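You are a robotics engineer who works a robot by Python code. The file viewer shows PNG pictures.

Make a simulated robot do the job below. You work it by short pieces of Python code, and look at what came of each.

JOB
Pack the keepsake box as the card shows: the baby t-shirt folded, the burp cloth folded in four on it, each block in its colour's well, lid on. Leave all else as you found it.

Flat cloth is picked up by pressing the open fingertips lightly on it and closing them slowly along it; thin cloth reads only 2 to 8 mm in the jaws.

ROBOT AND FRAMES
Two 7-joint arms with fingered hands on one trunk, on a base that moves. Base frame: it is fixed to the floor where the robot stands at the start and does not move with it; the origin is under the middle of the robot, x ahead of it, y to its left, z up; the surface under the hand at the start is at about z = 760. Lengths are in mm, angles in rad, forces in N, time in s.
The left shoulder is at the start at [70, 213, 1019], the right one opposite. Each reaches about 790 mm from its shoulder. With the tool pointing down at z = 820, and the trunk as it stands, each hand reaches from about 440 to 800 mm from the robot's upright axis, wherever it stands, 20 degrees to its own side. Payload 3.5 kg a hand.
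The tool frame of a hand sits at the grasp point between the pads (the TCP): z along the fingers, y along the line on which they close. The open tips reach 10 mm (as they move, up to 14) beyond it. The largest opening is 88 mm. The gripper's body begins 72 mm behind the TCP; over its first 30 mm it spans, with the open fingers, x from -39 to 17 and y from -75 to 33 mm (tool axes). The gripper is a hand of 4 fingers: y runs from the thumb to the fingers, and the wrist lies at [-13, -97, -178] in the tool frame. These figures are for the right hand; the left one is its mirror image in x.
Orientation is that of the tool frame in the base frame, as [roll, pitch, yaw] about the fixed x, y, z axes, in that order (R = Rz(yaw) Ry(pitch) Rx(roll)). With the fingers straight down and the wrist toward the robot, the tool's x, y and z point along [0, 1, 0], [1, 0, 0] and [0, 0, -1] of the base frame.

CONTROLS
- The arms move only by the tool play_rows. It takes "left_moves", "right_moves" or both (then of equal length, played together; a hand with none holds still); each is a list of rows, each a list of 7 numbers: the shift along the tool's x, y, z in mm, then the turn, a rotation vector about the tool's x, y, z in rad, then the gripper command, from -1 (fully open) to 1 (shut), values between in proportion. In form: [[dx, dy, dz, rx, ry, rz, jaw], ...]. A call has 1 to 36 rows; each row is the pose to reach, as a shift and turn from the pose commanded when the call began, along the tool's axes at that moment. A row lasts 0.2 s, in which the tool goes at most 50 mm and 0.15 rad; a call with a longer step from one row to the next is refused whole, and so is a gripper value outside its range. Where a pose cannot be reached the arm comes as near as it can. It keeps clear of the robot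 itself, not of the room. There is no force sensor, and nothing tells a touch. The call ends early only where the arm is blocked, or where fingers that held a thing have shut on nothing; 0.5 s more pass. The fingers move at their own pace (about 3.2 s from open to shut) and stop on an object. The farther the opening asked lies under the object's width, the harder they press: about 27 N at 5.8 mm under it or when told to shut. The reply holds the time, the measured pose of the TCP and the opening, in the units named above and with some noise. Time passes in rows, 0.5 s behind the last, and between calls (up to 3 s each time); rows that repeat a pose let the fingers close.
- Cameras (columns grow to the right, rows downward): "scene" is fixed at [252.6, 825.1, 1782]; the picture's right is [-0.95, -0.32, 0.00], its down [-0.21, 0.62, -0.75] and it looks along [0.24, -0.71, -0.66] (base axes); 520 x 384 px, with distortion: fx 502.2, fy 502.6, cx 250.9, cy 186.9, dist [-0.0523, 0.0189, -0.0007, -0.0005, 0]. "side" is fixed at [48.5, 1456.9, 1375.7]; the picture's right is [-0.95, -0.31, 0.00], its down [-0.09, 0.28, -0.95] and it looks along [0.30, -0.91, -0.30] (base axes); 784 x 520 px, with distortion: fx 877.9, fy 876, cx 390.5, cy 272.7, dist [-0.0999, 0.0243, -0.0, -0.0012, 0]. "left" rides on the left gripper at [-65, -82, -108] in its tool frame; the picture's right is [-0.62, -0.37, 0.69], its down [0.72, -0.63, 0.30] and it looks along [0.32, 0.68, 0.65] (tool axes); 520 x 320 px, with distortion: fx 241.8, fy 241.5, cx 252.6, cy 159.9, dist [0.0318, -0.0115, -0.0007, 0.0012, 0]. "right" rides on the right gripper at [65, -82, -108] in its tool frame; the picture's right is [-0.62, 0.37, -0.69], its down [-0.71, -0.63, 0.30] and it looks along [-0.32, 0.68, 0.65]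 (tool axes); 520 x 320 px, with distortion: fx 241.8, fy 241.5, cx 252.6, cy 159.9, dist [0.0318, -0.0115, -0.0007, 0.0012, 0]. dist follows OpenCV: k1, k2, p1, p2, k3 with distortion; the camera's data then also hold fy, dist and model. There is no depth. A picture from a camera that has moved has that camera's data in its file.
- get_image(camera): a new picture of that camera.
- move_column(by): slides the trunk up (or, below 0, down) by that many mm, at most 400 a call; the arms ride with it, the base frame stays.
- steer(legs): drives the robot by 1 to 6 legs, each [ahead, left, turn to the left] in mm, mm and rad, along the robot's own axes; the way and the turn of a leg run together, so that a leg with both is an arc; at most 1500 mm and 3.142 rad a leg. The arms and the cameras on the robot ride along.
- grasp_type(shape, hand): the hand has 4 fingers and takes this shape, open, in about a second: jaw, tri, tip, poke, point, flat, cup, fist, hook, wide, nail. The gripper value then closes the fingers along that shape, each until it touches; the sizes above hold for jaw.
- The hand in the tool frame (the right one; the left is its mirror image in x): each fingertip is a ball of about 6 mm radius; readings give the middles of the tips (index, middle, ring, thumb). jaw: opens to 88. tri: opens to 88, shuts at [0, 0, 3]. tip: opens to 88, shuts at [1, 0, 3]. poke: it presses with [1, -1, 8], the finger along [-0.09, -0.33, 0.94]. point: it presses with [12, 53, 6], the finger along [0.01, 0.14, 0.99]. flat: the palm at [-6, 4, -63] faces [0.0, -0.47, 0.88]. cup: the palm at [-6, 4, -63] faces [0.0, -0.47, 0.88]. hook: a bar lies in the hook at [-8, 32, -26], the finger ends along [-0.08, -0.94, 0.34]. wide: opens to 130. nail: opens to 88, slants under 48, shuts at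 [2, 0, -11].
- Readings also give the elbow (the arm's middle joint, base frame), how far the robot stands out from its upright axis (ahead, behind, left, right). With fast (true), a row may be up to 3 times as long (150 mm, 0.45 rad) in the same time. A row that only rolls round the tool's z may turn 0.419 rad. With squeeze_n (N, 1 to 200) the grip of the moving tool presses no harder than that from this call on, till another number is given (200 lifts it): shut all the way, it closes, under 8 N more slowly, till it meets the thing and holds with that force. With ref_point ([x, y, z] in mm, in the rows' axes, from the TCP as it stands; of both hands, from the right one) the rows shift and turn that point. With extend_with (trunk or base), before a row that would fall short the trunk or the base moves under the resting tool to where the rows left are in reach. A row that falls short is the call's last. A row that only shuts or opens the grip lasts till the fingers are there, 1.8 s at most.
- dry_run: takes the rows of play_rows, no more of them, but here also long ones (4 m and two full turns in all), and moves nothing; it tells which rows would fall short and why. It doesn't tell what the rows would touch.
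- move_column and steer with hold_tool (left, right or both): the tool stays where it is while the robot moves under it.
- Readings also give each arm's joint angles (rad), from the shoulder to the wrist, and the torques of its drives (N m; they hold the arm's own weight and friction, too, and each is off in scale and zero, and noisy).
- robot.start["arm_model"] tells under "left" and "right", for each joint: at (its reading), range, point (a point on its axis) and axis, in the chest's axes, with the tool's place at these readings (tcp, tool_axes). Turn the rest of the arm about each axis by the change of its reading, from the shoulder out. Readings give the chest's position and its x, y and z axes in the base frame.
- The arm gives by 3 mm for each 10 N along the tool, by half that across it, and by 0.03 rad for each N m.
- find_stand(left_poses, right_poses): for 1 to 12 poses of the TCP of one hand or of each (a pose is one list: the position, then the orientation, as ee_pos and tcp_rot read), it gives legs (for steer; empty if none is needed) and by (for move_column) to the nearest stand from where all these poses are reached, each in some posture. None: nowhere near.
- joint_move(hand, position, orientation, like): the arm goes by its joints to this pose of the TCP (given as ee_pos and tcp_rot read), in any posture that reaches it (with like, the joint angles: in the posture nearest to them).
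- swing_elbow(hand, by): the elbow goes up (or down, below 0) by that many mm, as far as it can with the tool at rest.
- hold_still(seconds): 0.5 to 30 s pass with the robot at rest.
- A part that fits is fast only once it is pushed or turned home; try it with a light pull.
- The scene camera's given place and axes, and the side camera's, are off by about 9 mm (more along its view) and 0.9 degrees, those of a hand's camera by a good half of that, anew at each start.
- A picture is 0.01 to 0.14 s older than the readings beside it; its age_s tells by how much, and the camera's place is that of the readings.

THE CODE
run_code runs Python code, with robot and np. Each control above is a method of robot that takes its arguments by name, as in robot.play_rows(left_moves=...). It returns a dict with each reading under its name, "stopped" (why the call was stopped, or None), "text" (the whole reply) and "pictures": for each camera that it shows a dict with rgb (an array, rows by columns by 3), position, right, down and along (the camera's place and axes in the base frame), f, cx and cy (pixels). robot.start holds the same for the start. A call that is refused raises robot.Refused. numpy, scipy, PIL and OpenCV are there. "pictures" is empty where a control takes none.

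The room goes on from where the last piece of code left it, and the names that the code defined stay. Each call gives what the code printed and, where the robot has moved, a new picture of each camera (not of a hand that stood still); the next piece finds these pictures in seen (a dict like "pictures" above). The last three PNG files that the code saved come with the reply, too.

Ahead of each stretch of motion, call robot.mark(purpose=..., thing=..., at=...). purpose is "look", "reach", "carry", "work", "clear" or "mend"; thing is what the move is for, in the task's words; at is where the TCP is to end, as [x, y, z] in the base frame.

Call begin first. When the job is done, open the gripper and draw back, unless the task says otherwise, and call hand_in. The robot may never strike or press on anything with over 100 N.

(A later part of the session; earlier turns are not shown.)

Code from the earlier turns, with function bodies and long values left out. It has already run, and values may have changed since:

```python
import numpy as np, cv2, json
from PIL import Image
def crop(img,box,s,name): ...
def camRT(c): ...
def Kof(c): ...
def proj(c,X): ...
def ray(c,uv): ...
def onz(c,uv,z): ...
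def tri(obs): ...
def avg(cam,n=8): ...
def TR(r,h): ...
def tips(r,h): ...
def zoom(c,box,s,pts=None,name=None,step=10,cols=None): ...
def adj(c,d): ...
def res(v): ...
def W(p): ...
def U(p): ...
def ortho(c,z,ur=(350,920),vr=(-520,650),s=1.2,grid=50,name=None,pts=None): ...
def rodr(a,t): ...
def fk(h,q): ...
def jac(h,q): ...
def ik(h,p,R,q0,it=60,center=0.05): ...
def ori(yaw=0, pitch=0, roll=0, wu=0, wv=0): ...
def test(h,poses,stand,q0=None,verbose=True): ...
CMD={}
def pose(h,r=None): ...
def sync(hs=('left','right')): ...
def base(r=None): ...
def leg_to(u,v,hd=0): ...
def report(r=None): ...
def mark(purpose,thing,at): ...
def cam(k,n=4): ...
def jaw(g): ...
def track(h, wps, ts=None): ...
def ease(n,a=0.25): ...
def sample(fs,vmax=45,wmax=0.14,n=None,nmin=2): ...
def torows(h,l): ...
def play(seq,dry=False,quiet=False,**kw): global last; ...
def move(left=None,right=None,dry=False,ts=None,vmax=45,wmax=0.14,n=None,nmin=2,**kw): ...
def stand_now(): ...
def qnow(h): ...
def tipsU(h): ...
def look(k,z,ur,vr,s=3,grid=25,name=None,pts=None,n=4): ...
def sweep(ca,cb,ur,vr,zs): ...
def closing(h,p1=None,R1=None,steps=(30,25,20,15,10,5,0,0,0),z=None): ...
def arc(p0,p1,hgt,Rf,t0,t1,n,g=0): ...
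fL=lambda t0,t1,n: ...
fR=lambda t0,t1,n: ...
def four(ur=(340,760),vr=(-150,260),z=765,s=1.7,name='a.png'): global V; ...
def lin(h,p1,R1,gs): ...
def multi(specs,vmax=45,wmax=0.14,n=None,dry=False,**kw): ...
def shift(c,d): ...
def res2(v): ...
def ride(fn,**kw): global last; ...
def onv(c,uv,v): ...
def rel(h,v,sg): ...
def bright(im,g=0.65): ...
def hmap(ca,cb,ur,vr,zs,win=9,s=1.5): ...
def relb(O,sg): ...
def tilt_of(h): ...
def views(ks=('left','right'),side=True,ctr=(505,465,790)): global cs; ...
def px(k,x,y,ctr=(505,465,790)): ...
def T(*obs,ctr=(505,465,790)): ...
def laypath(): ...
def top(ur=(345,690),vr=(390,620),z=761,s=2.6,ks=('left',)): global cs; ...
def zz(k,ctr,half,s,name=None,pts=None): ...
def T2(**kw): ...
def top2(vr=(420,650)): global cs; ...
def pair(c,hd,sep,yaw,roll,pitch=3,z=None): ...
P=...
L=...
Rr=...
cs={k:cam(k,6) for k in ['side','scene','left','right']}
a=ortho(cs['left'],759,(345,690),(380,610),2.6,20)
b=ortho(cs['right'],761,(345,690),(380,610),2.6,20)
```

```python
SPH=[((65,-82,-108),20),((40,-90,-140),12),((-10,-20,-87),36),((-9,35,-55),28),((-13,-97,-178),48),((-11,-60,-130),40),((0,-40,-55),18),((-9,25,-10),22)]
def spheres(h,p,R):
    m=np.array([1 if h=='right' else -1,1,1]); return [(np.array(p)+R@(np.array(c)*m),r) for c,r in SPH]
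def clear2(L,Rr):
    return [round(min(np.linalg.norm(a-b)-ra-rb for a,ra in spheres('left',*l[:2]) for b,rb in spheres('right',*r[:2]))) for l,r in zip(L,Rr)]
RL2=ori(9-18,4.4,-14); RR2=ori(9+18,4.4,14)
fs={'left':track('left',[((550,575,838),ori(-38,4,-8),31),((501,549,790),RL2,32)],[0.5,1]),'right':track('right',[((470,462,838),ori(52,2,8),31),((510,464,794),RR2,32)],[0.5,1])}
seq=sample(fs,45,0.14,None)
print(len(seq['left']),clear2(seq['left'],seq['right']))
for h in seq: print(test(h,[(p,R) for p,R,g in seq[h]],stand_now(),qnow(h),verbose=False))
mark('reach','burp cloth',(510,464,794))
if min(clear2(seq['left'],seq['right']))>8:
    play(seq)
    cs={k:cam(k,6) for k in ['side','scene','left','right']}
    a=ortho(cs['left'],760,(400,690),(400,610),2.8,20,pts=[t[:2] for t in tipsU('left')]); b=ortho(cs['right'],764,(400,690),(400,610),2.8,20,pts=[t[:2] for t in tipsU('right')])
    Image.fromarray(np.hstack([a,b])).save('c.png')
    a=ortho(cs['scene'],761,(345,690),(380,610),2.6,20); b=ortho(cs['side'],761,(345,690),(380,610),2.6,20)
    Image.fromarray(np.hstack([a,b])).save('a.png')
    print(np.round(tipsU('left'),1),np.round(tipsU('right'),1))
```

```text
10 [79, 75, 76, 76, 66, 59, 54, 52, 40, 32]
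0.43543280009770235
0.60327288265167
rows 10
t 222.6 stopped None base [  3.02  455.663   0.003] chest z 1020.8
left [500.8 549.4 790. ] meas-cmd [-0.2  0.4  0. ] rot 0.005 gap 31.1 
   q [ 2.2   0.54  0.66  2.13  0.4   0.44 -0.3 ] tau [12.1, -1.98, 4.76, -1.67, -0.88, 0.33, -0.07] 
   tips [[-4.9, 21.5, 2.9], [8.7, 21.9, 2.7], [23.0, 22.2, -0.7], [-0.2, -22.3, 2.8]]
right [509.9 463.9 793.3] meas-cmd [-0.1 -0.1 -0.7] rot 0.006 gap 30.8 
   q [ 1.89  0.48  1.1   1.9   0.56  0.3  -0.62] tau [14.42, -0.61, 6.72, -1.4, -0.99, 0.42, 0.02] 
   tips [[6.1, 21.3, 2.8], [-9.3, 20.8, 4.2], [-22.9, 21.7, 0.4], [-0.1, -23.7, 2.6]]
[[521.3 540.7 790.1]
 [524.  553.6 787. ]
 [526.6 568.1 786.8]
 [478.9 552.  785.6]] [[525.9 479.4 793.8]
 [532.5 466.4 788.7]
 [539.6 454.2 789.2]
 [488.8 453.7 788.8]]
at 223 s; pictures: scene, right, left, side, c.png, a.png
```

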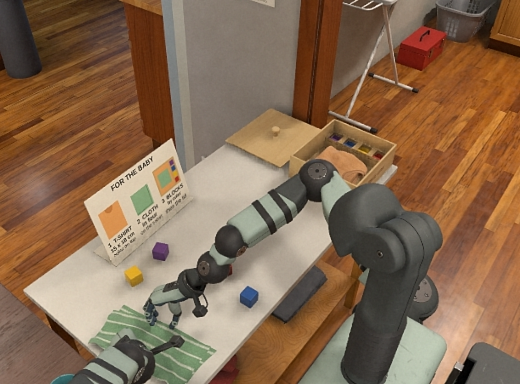

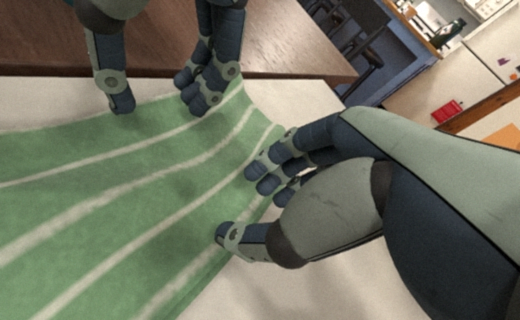

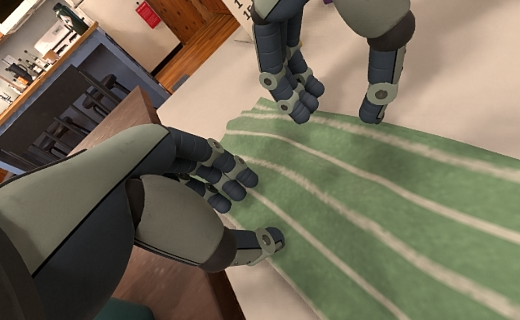

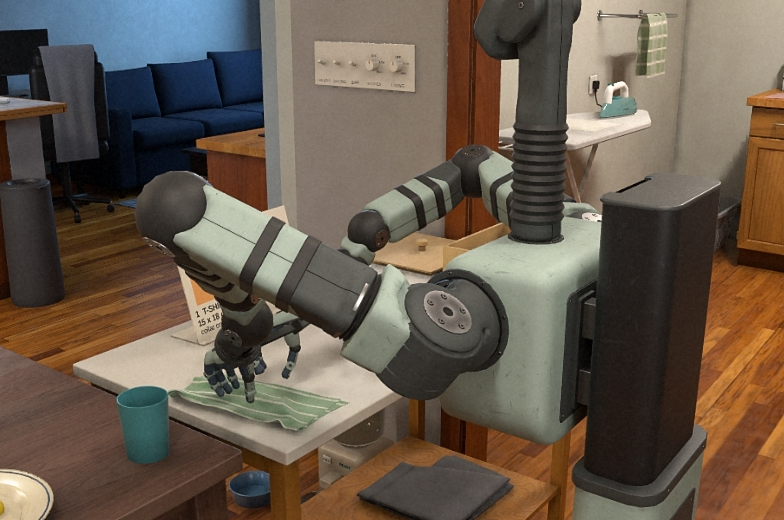

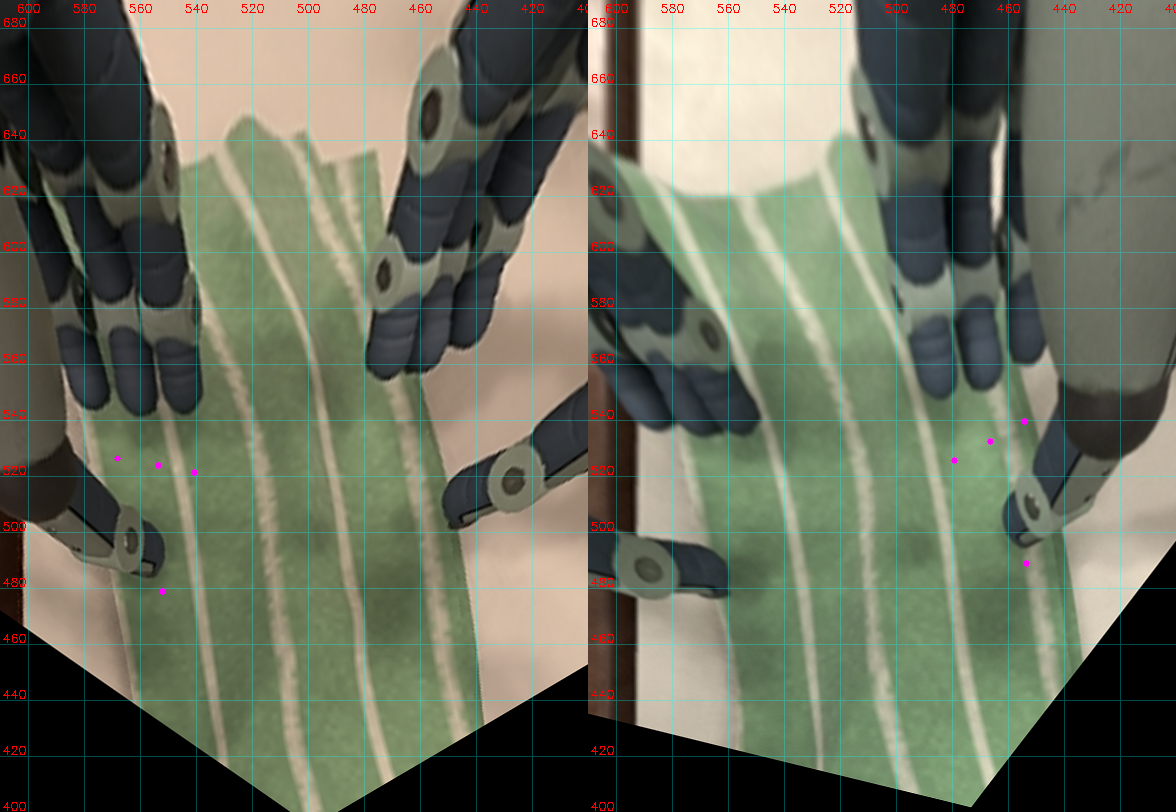

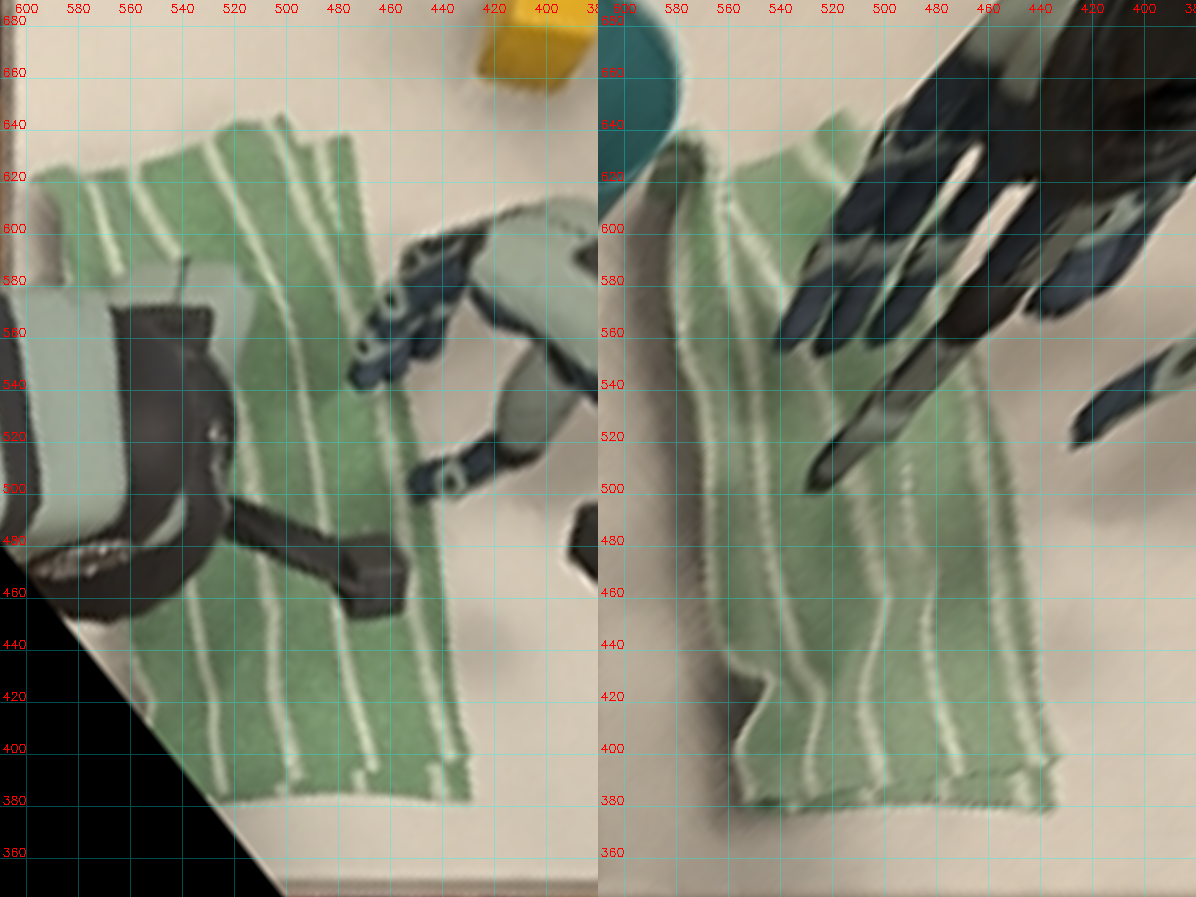

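```python
mark('reach','burp cloth',(511.5,469,770))
RL2=ori(9-18,3.2,-14); RR2=ori(9+18,4.4,14)
play({'left':[((499.5,548,776),RL2,32),((499,547.5,767),RL2,32),((499,547.5,764),RL2,32)],'right':[((511,468,780),RR2,32),((511.5,469,771),RR2,32),((511.5,469,768),RR2,32)]})
print(np.round(tipsU('left'),1),np.round(tipsU('right'),1))
cs={k:cam(k,4) for k in ['left','right']}
Image.fromarray(np.vstack([cv2.resize(cs[k]['rgb'],None,fx=1.8,fy=1.8,interpolation=cv2.INTER_CUBIC) for k in cs])).save('a.png')
```

```text
rows 3
t 223.6 stopped None base [  3.02  455.663   0.003] chest z 1021.0
left [498.9 547.8 767.4] meas-cmd [-0.1  0.3  3.4] rot 0.006 gap 31.5 
   q [ 2.13  0.51  0.65  2.1   0.37  0.46 -0.32] tau [10.39, -2.82, 3.2, -0.82, -0.11, -0.11, -0.08] 
   tips [[-4.9, 21.5, 2.9], [8.7, 21.9, 2.7], [23.0, 22.2, -0.7], [-0.4, -22.5, 2.9]]
right [511.4 468.9 769.7] meas-cmd [-0.1 -0.1  1.7] rot 0.008 gap 31.1 
   q [ 1.83  0.45  1.07  1.87  0.5   0.33 -0.66] tau [13.58, -0.73, 5.61, -1.21, -0.44, 0.06, 0.0] 
   tips [[6.1, 21.3, 2.8], [-9.3, 20.8, 4.2], [-22.9, 21.7, 0.4], [0.2, -21.9, 1.4]]
[[519.4 539.  767.1]
 [522.1 551.9 764. ]
 [524.7 566.4 763.9]
 [476.8 550.2 763.3]] [[527.3 484.5 770.2]
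 [533.9 471.4 765.2]
 [541.1 459.3 765.6]
 [491.8 459.5 766.6]]
at 224 s; pictures: scene, right, left, side, a.png
```

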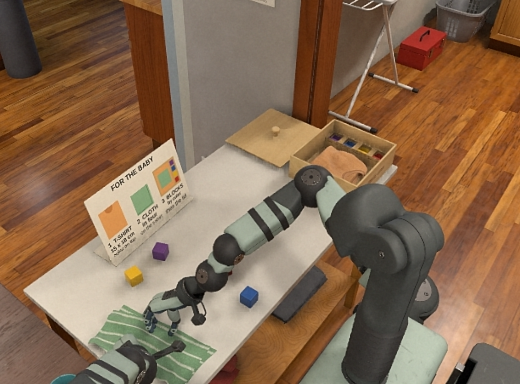

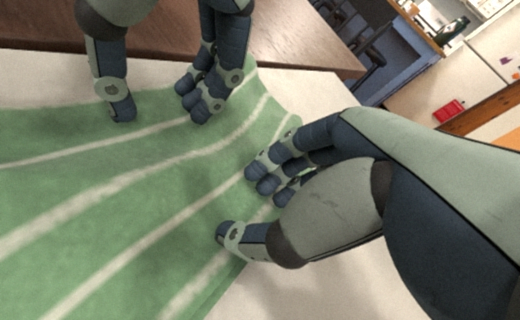

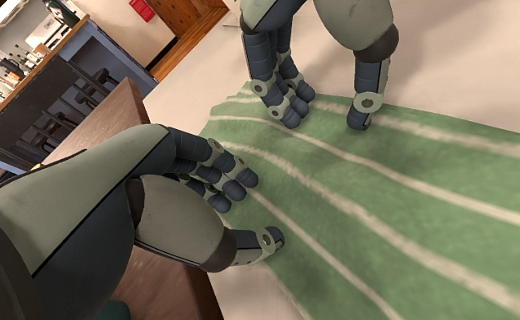

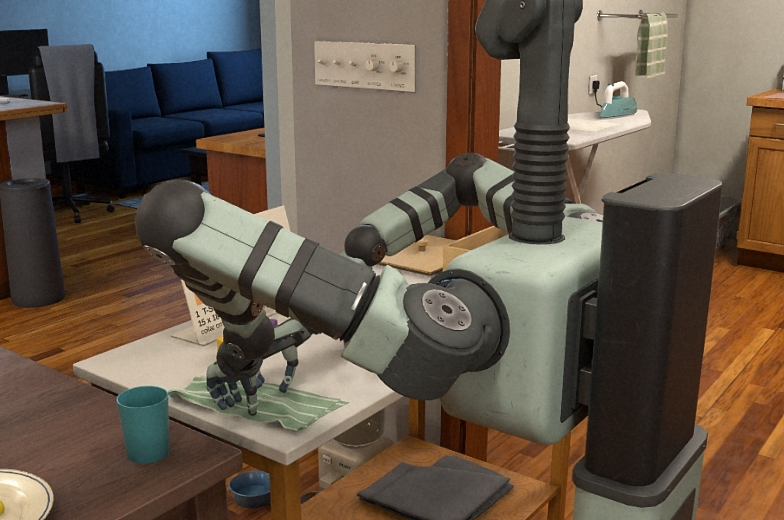

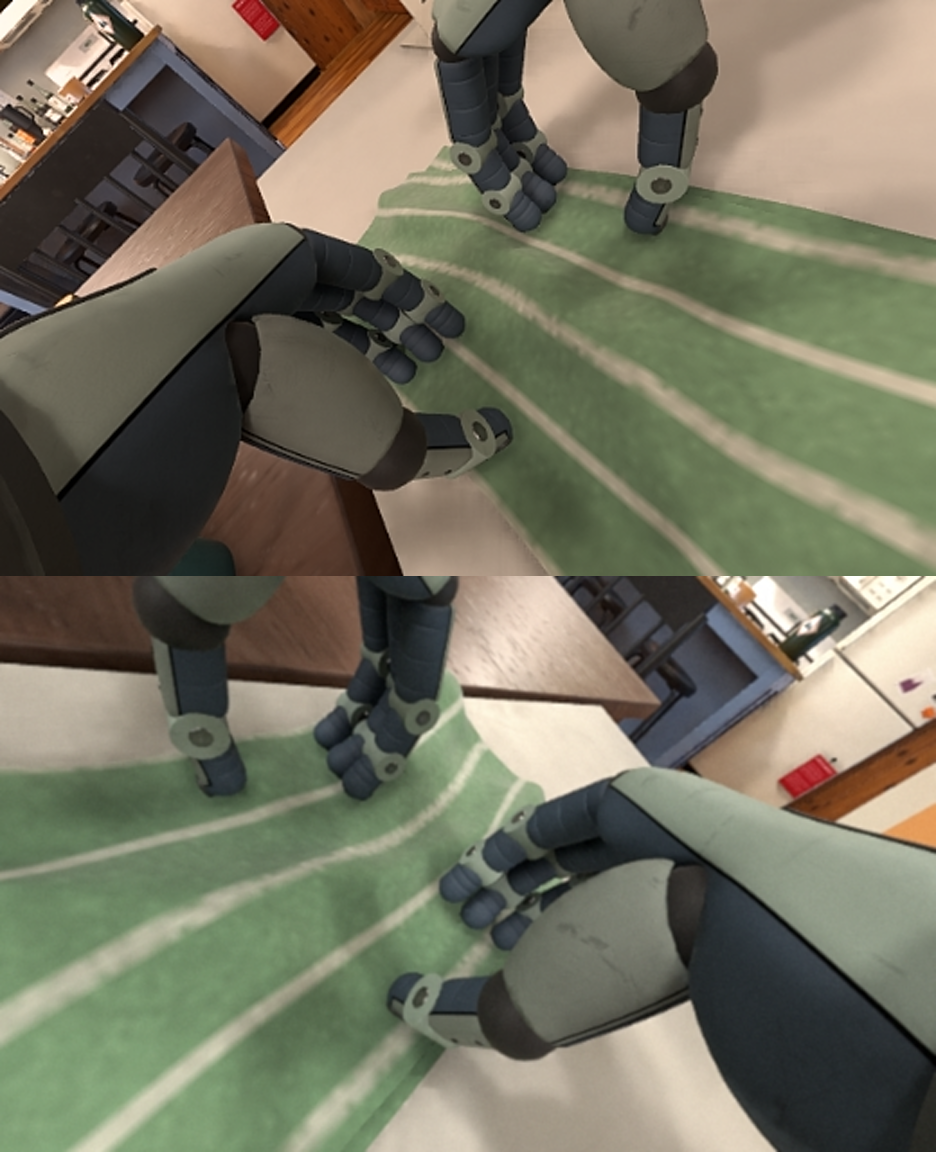

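```python
mark('work','burp cloth',(511.5,469,795))
pl=np.array([499,547.5,764.3]); pr=np.array([511.5,469,767.2])
gs=(32,27,22,17,12,6,0,0,0)
L=[(pl,RL2,g) for g in gs]+[(pl+[0,0,d],RL2,0) for d in (6,15,28)]
Rr=[(pr,RR2,g) for g in gs]+[(pr+[0,0,d],RR2,0) for d in (6,15,28)]
play({'left':L,'right':Rr},squeeze_n=18)
views(ctr=(505,510,780))
```

```text
rows 12
t 227.6 stopped None base [  3.02  455.663   0.003] chest z 1021.1
left [498.6 547.5 792.5] meas-cmd [-0.4  0.   0.2] rot 0.005 gap 4.6 
   q [ 2.21  0.52  0.66  2.12  0.41  0.4  -0.27] tau [11.67, -2.45, 4.33, -1.34, -0.81, 0.45, -0.07] 
   tips [[-3.6, 9.6, 2.5], [11.2, 5.9, 0.6], [21.8, 3.3, -1.1], [-0.2, 0.4, -0.1]]
right [511.1 468.4 795.2] meas-cmd [-0.4 -0.6 -0. ] rot 0.005 gap 5.5 
   q [ 1.88  0.47  1.11  1.89  0.57  0.29 -0.62] tau [14.91, -0.74, 6.57, -1.71, -0.98, 0.4, 0.01] 
   tips [[6.3, 6.5, 1.5], [-8.9, 8.8, 2.0], [-23.3, 3.8, 0.0], [-0.4, 4.6, -2.3]]
at 228 s; pictures: scene, right, left, side, a.png, b.png, c.png
```

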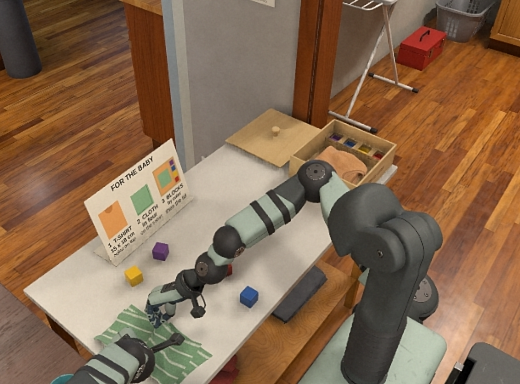

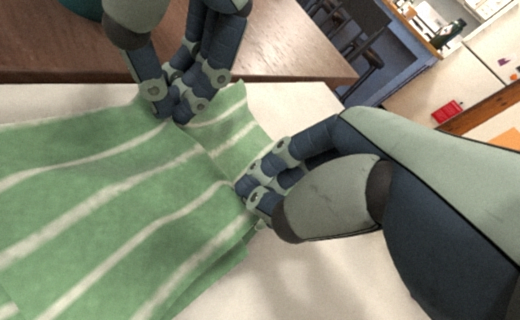

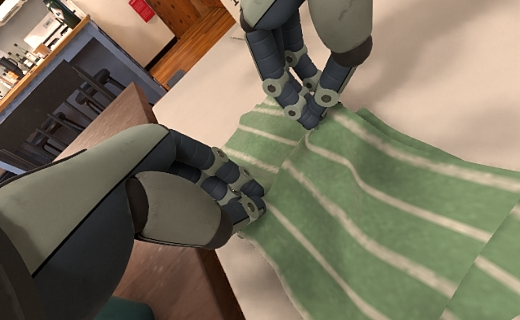

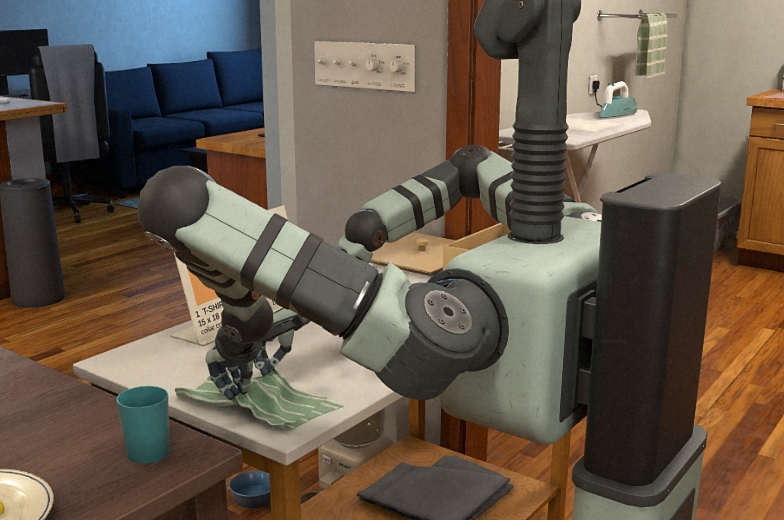

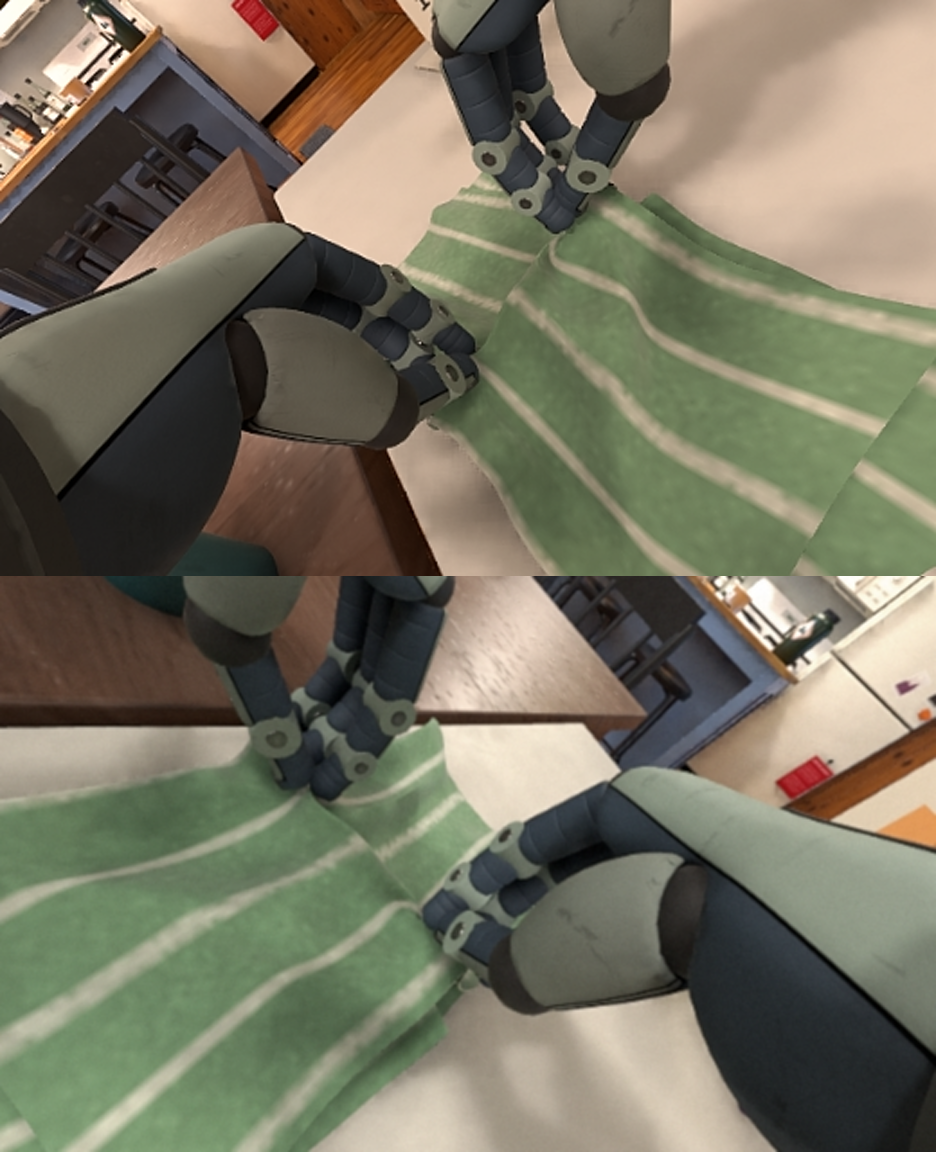

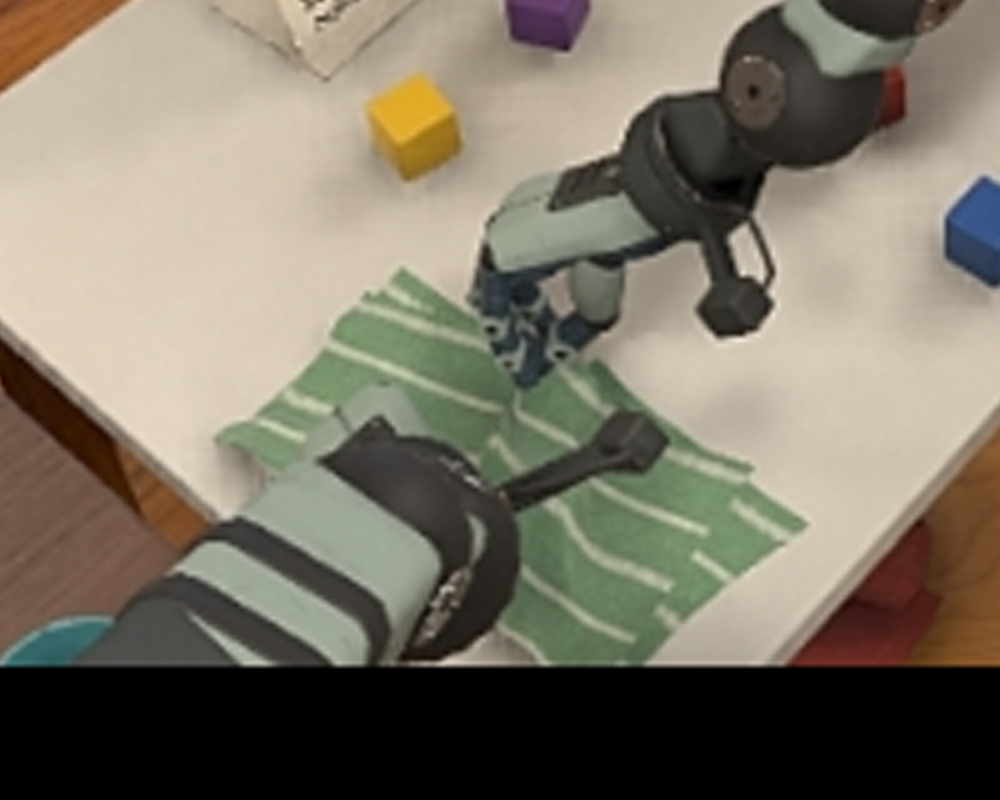

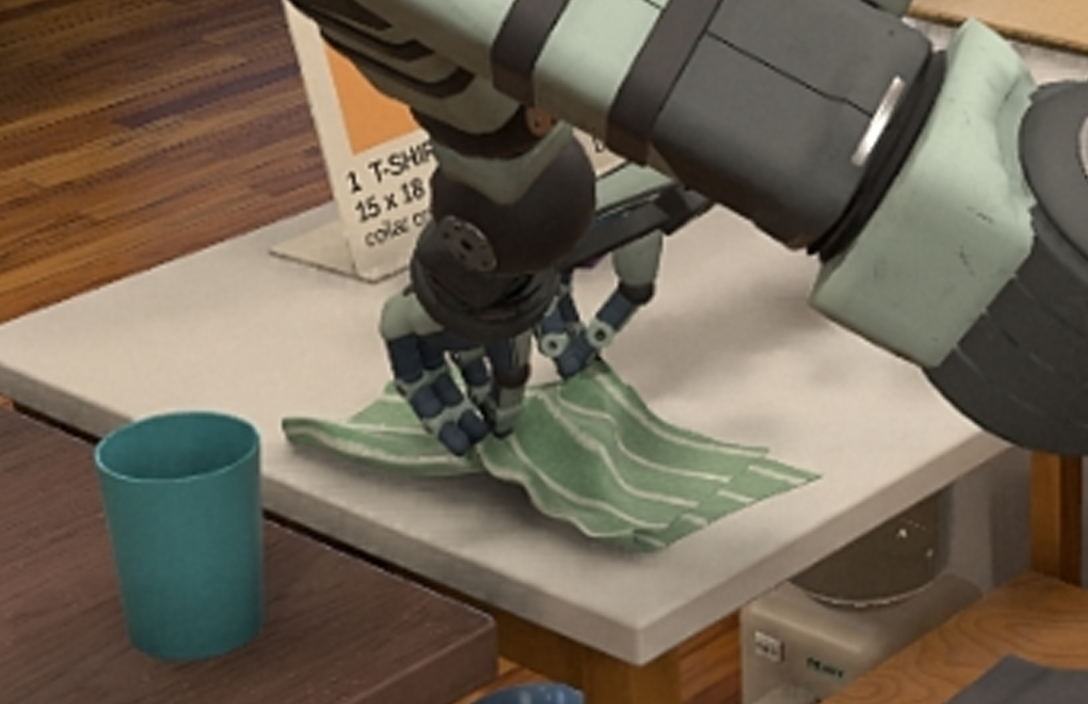

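```python
cs={k:cam(k,6) for k in ['side','scene','left','right']}
a=ortho(cs['scene'],761,(345,690),(380,610),2.6,20); b=ortho(cs['side'],761,(345,690),(380,610),2.6,20)
Image.fromarray(np.hstack([a,b])).save('a.png')
zoom(cs['left'],(270,70,470,200),5.5,name='b.png',step=10); zoom(cs['right'],(170,150,330,310),6,name='c.png',step=10);
```

```text
at 228 s; pictures: a.png, b.png, c.png
```

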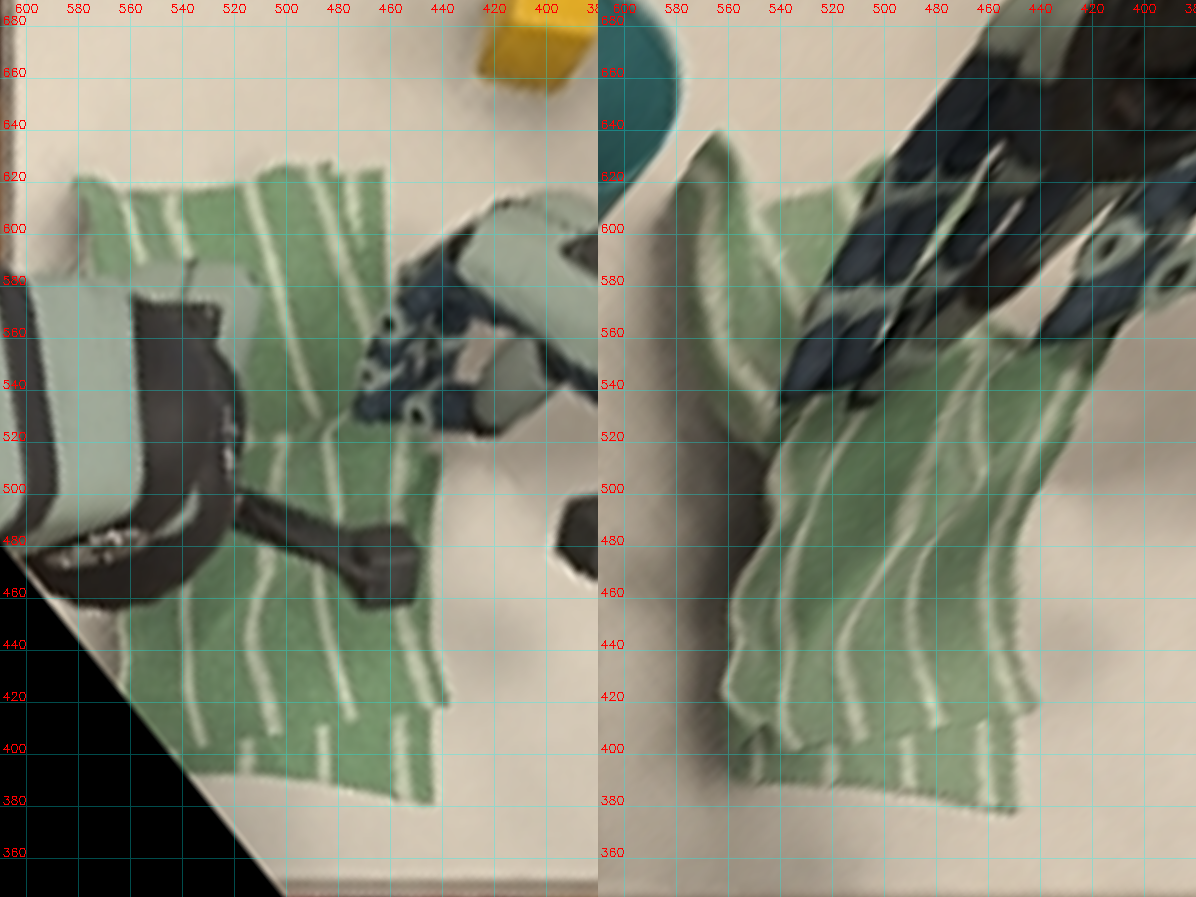

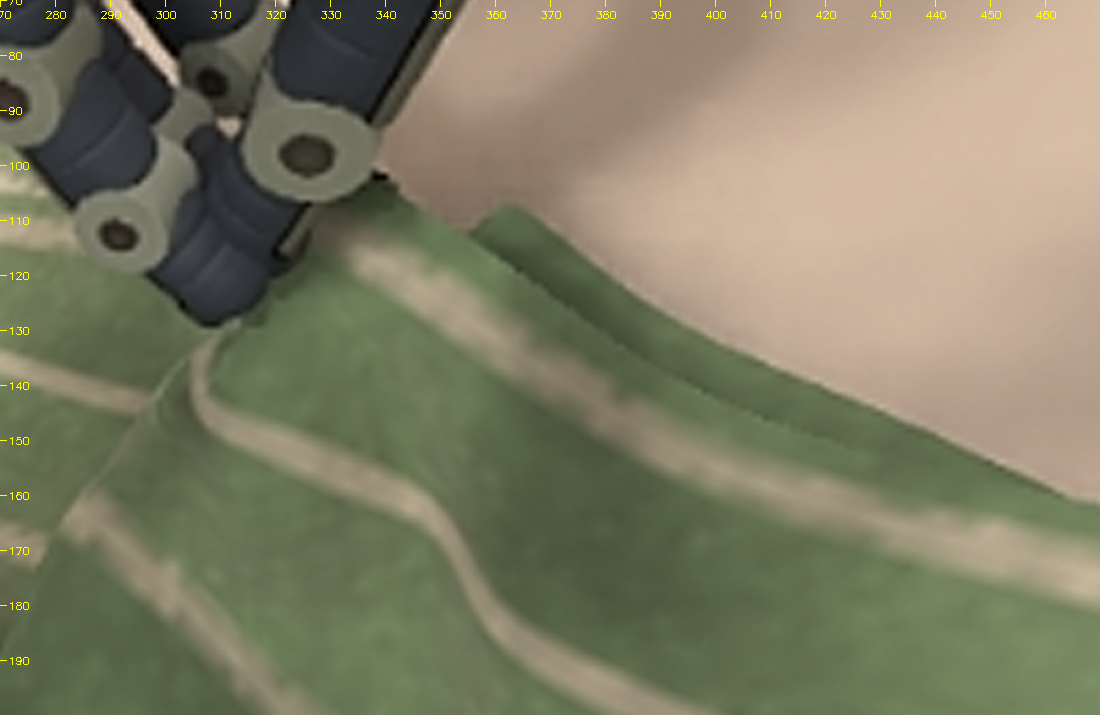

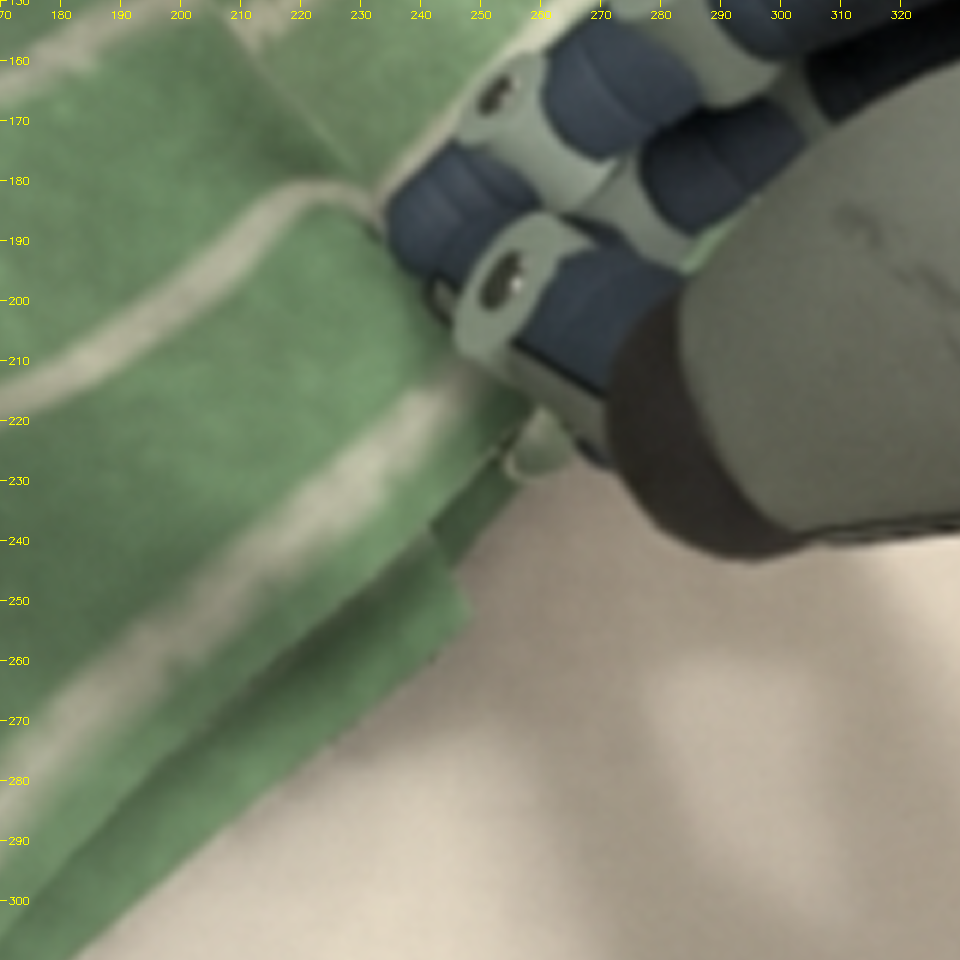

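```python
mark('work','burp cloth',(503,455,915))
RL3=ori(-18,1,-14); RR3=ori(18,1,14)
fs={'left':track('left',[((503,534.5,912),RL3,0)],None),'right':track('right',[((503,455,915),RR3,0)],None)}
seq=sample(fs,45,0.14,8)
print(clear2(seq['left'],seq['right']))
for h in seq: print(test(h,[(p,R) for p,R,g in seq[h]],stand_now(),qnow(h),verbose=False))
play(seq)
views(ctr=(505,500,850))
```

```text
[25, 24, 23, 23, 22, 22, 21, 21]
0.4339811494250281
0.6175905070476515
rows 8
t 229.8 stopped None base [  3.02  455.663   0.003] chest z 1019.7
left [502.8 535.  912.5] meas-cmd [-0.2  0.5  0.5] rot 0.005 gap 3.0 
   q [ 2.48  0.55  0.77  2.03  0.52 -0.06 -0.31] tau [11.03, -3.21, 4.94, -3.57, -0.78, 0.37, 0.03] 
   tips [[-7.1, 7.5, 3.4], [9.4, 4.8, 1.9], [22.0, 3.7, -2.7], [-0.2, 0.4, -0.1]]
right [502.9 454.1 914.9] meas-cmd [-0.1 -0.9 -0.1] rot 0.002 gap 5.5 
   q [ 2.18  0.46  1.25  1.92  0.89  0.05 -0.28] tau [13.94, 0.37, 6.25, -2.4, -0.62, 0.39, -0.01] 
   tips [[6.3, 6.5, 1.5], [-9.9, 9.1, 3.2], [-23.3, 3.8, 0.0], [-0.4, 4.6, -2.3]]
at 230 s; pictures: scene, right, left, side, a.png, b.png, c.png
```

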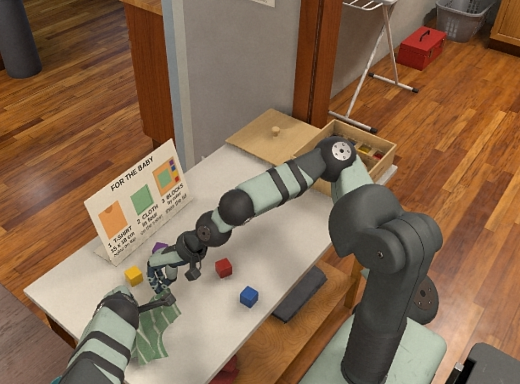

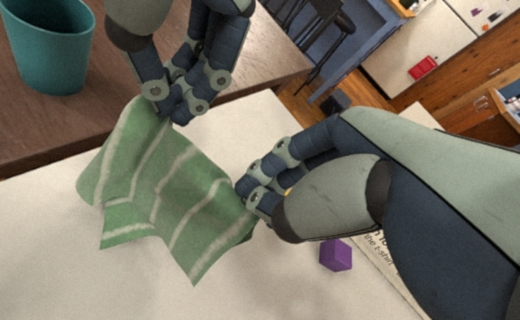

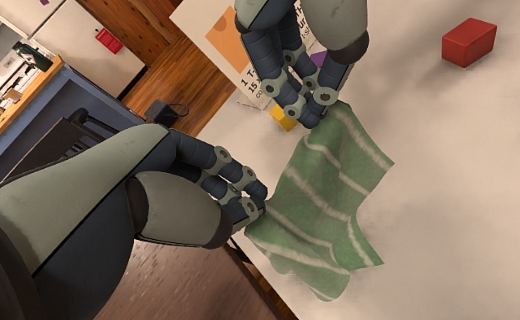

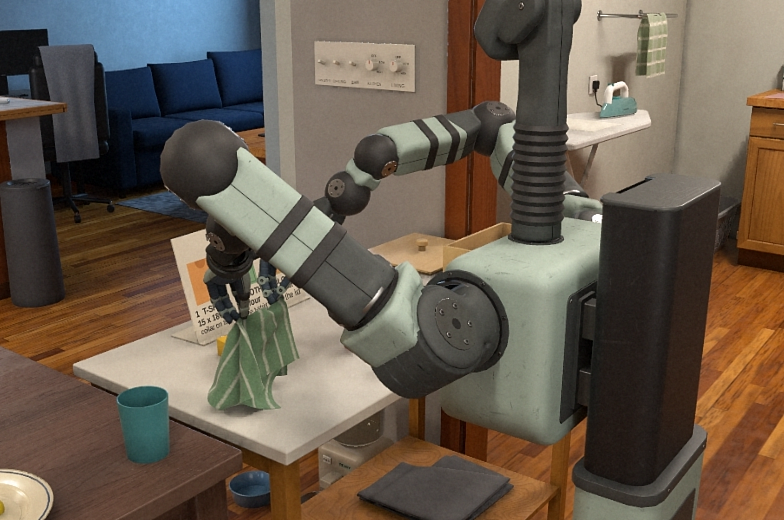

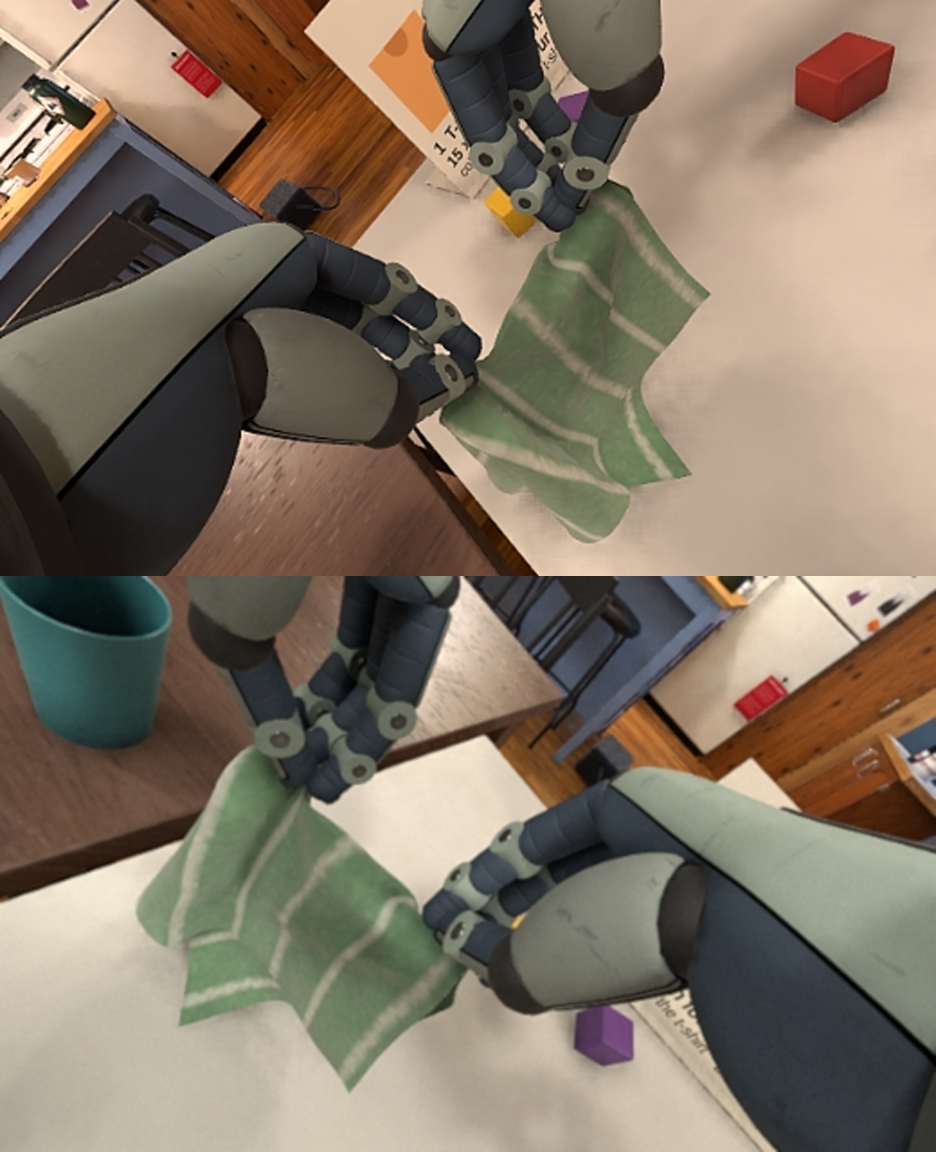

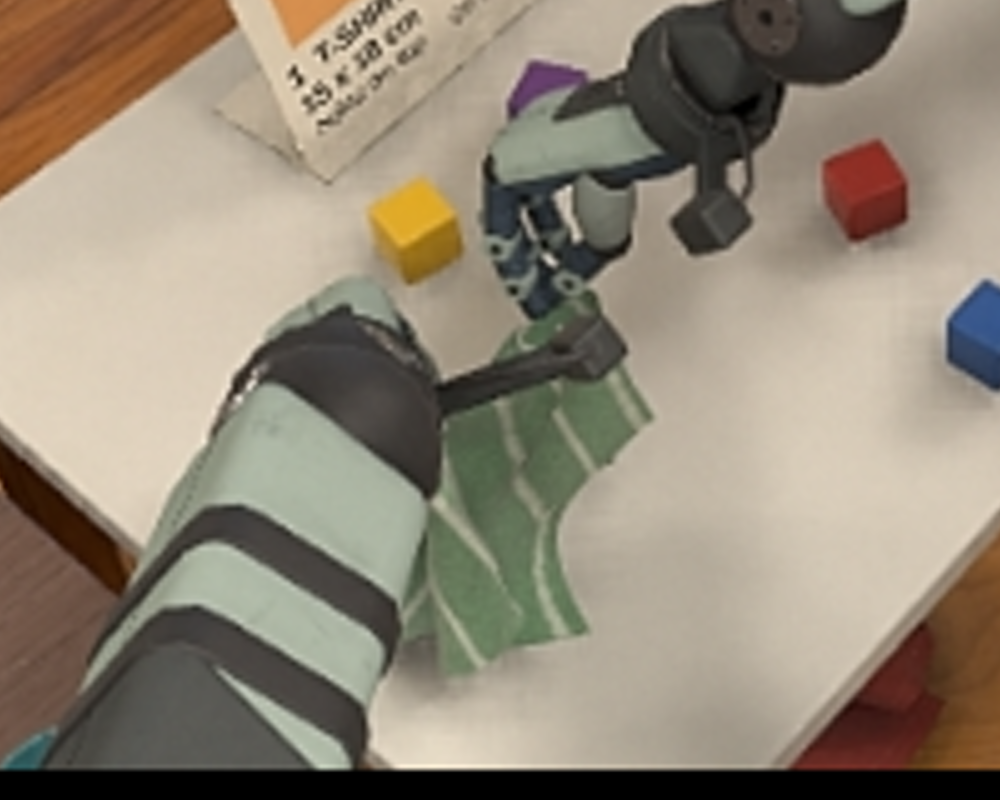

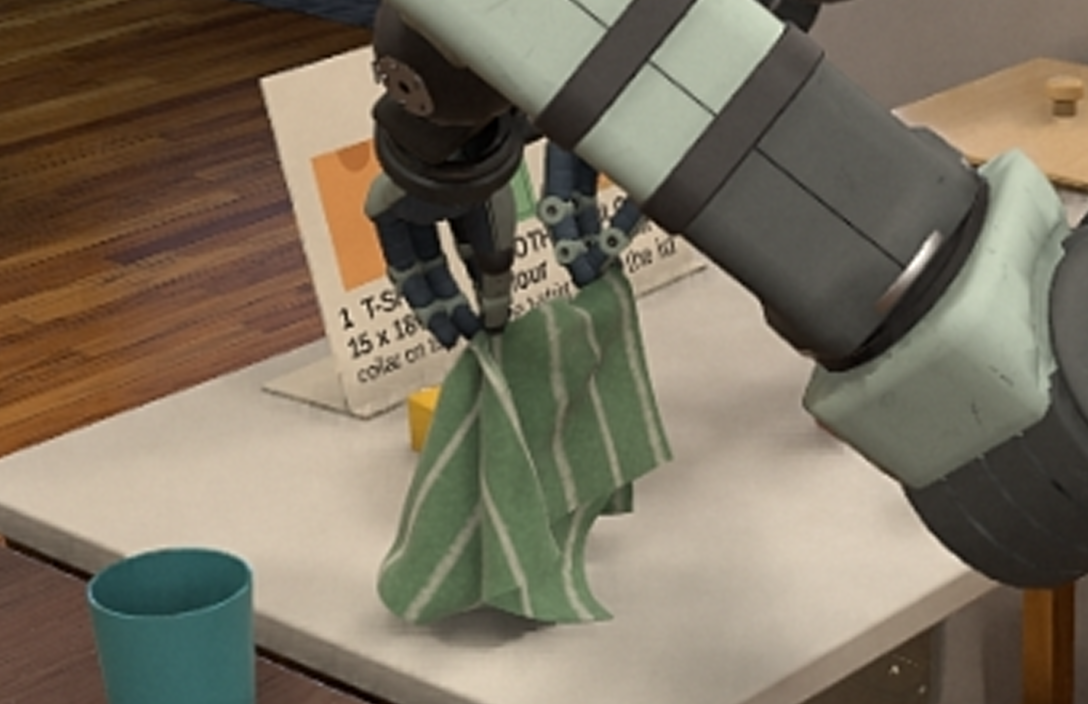

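```python
c_=(505,500,850)
T(('side',672,460),('scene',652,417),('left',710,293),('right',349,1092),ctr=c_)
T(('side',611,617),('scene',591,633),('left',692,475),('right',180,1024),ctr=c_)
cs={k:cam(k,8) for k in ['side','scene','left','right']}
zz('side',(505,500,835),(65,65),8,'a.png'); zoom(cs['left'],(230,90,410,310),5,name='b.png',step=10); zoom(cs['right'],(60,80,280,300),5,name='c.png',step=10);
```

```text
[488.9 424.8 804. ] [1.4 1.7 1.6 4.4]
[458.3 504.2 755.1] [2.3 0.3 1.6 3.6]
at 230 s; pictures: a.png, b.png, c.png
```

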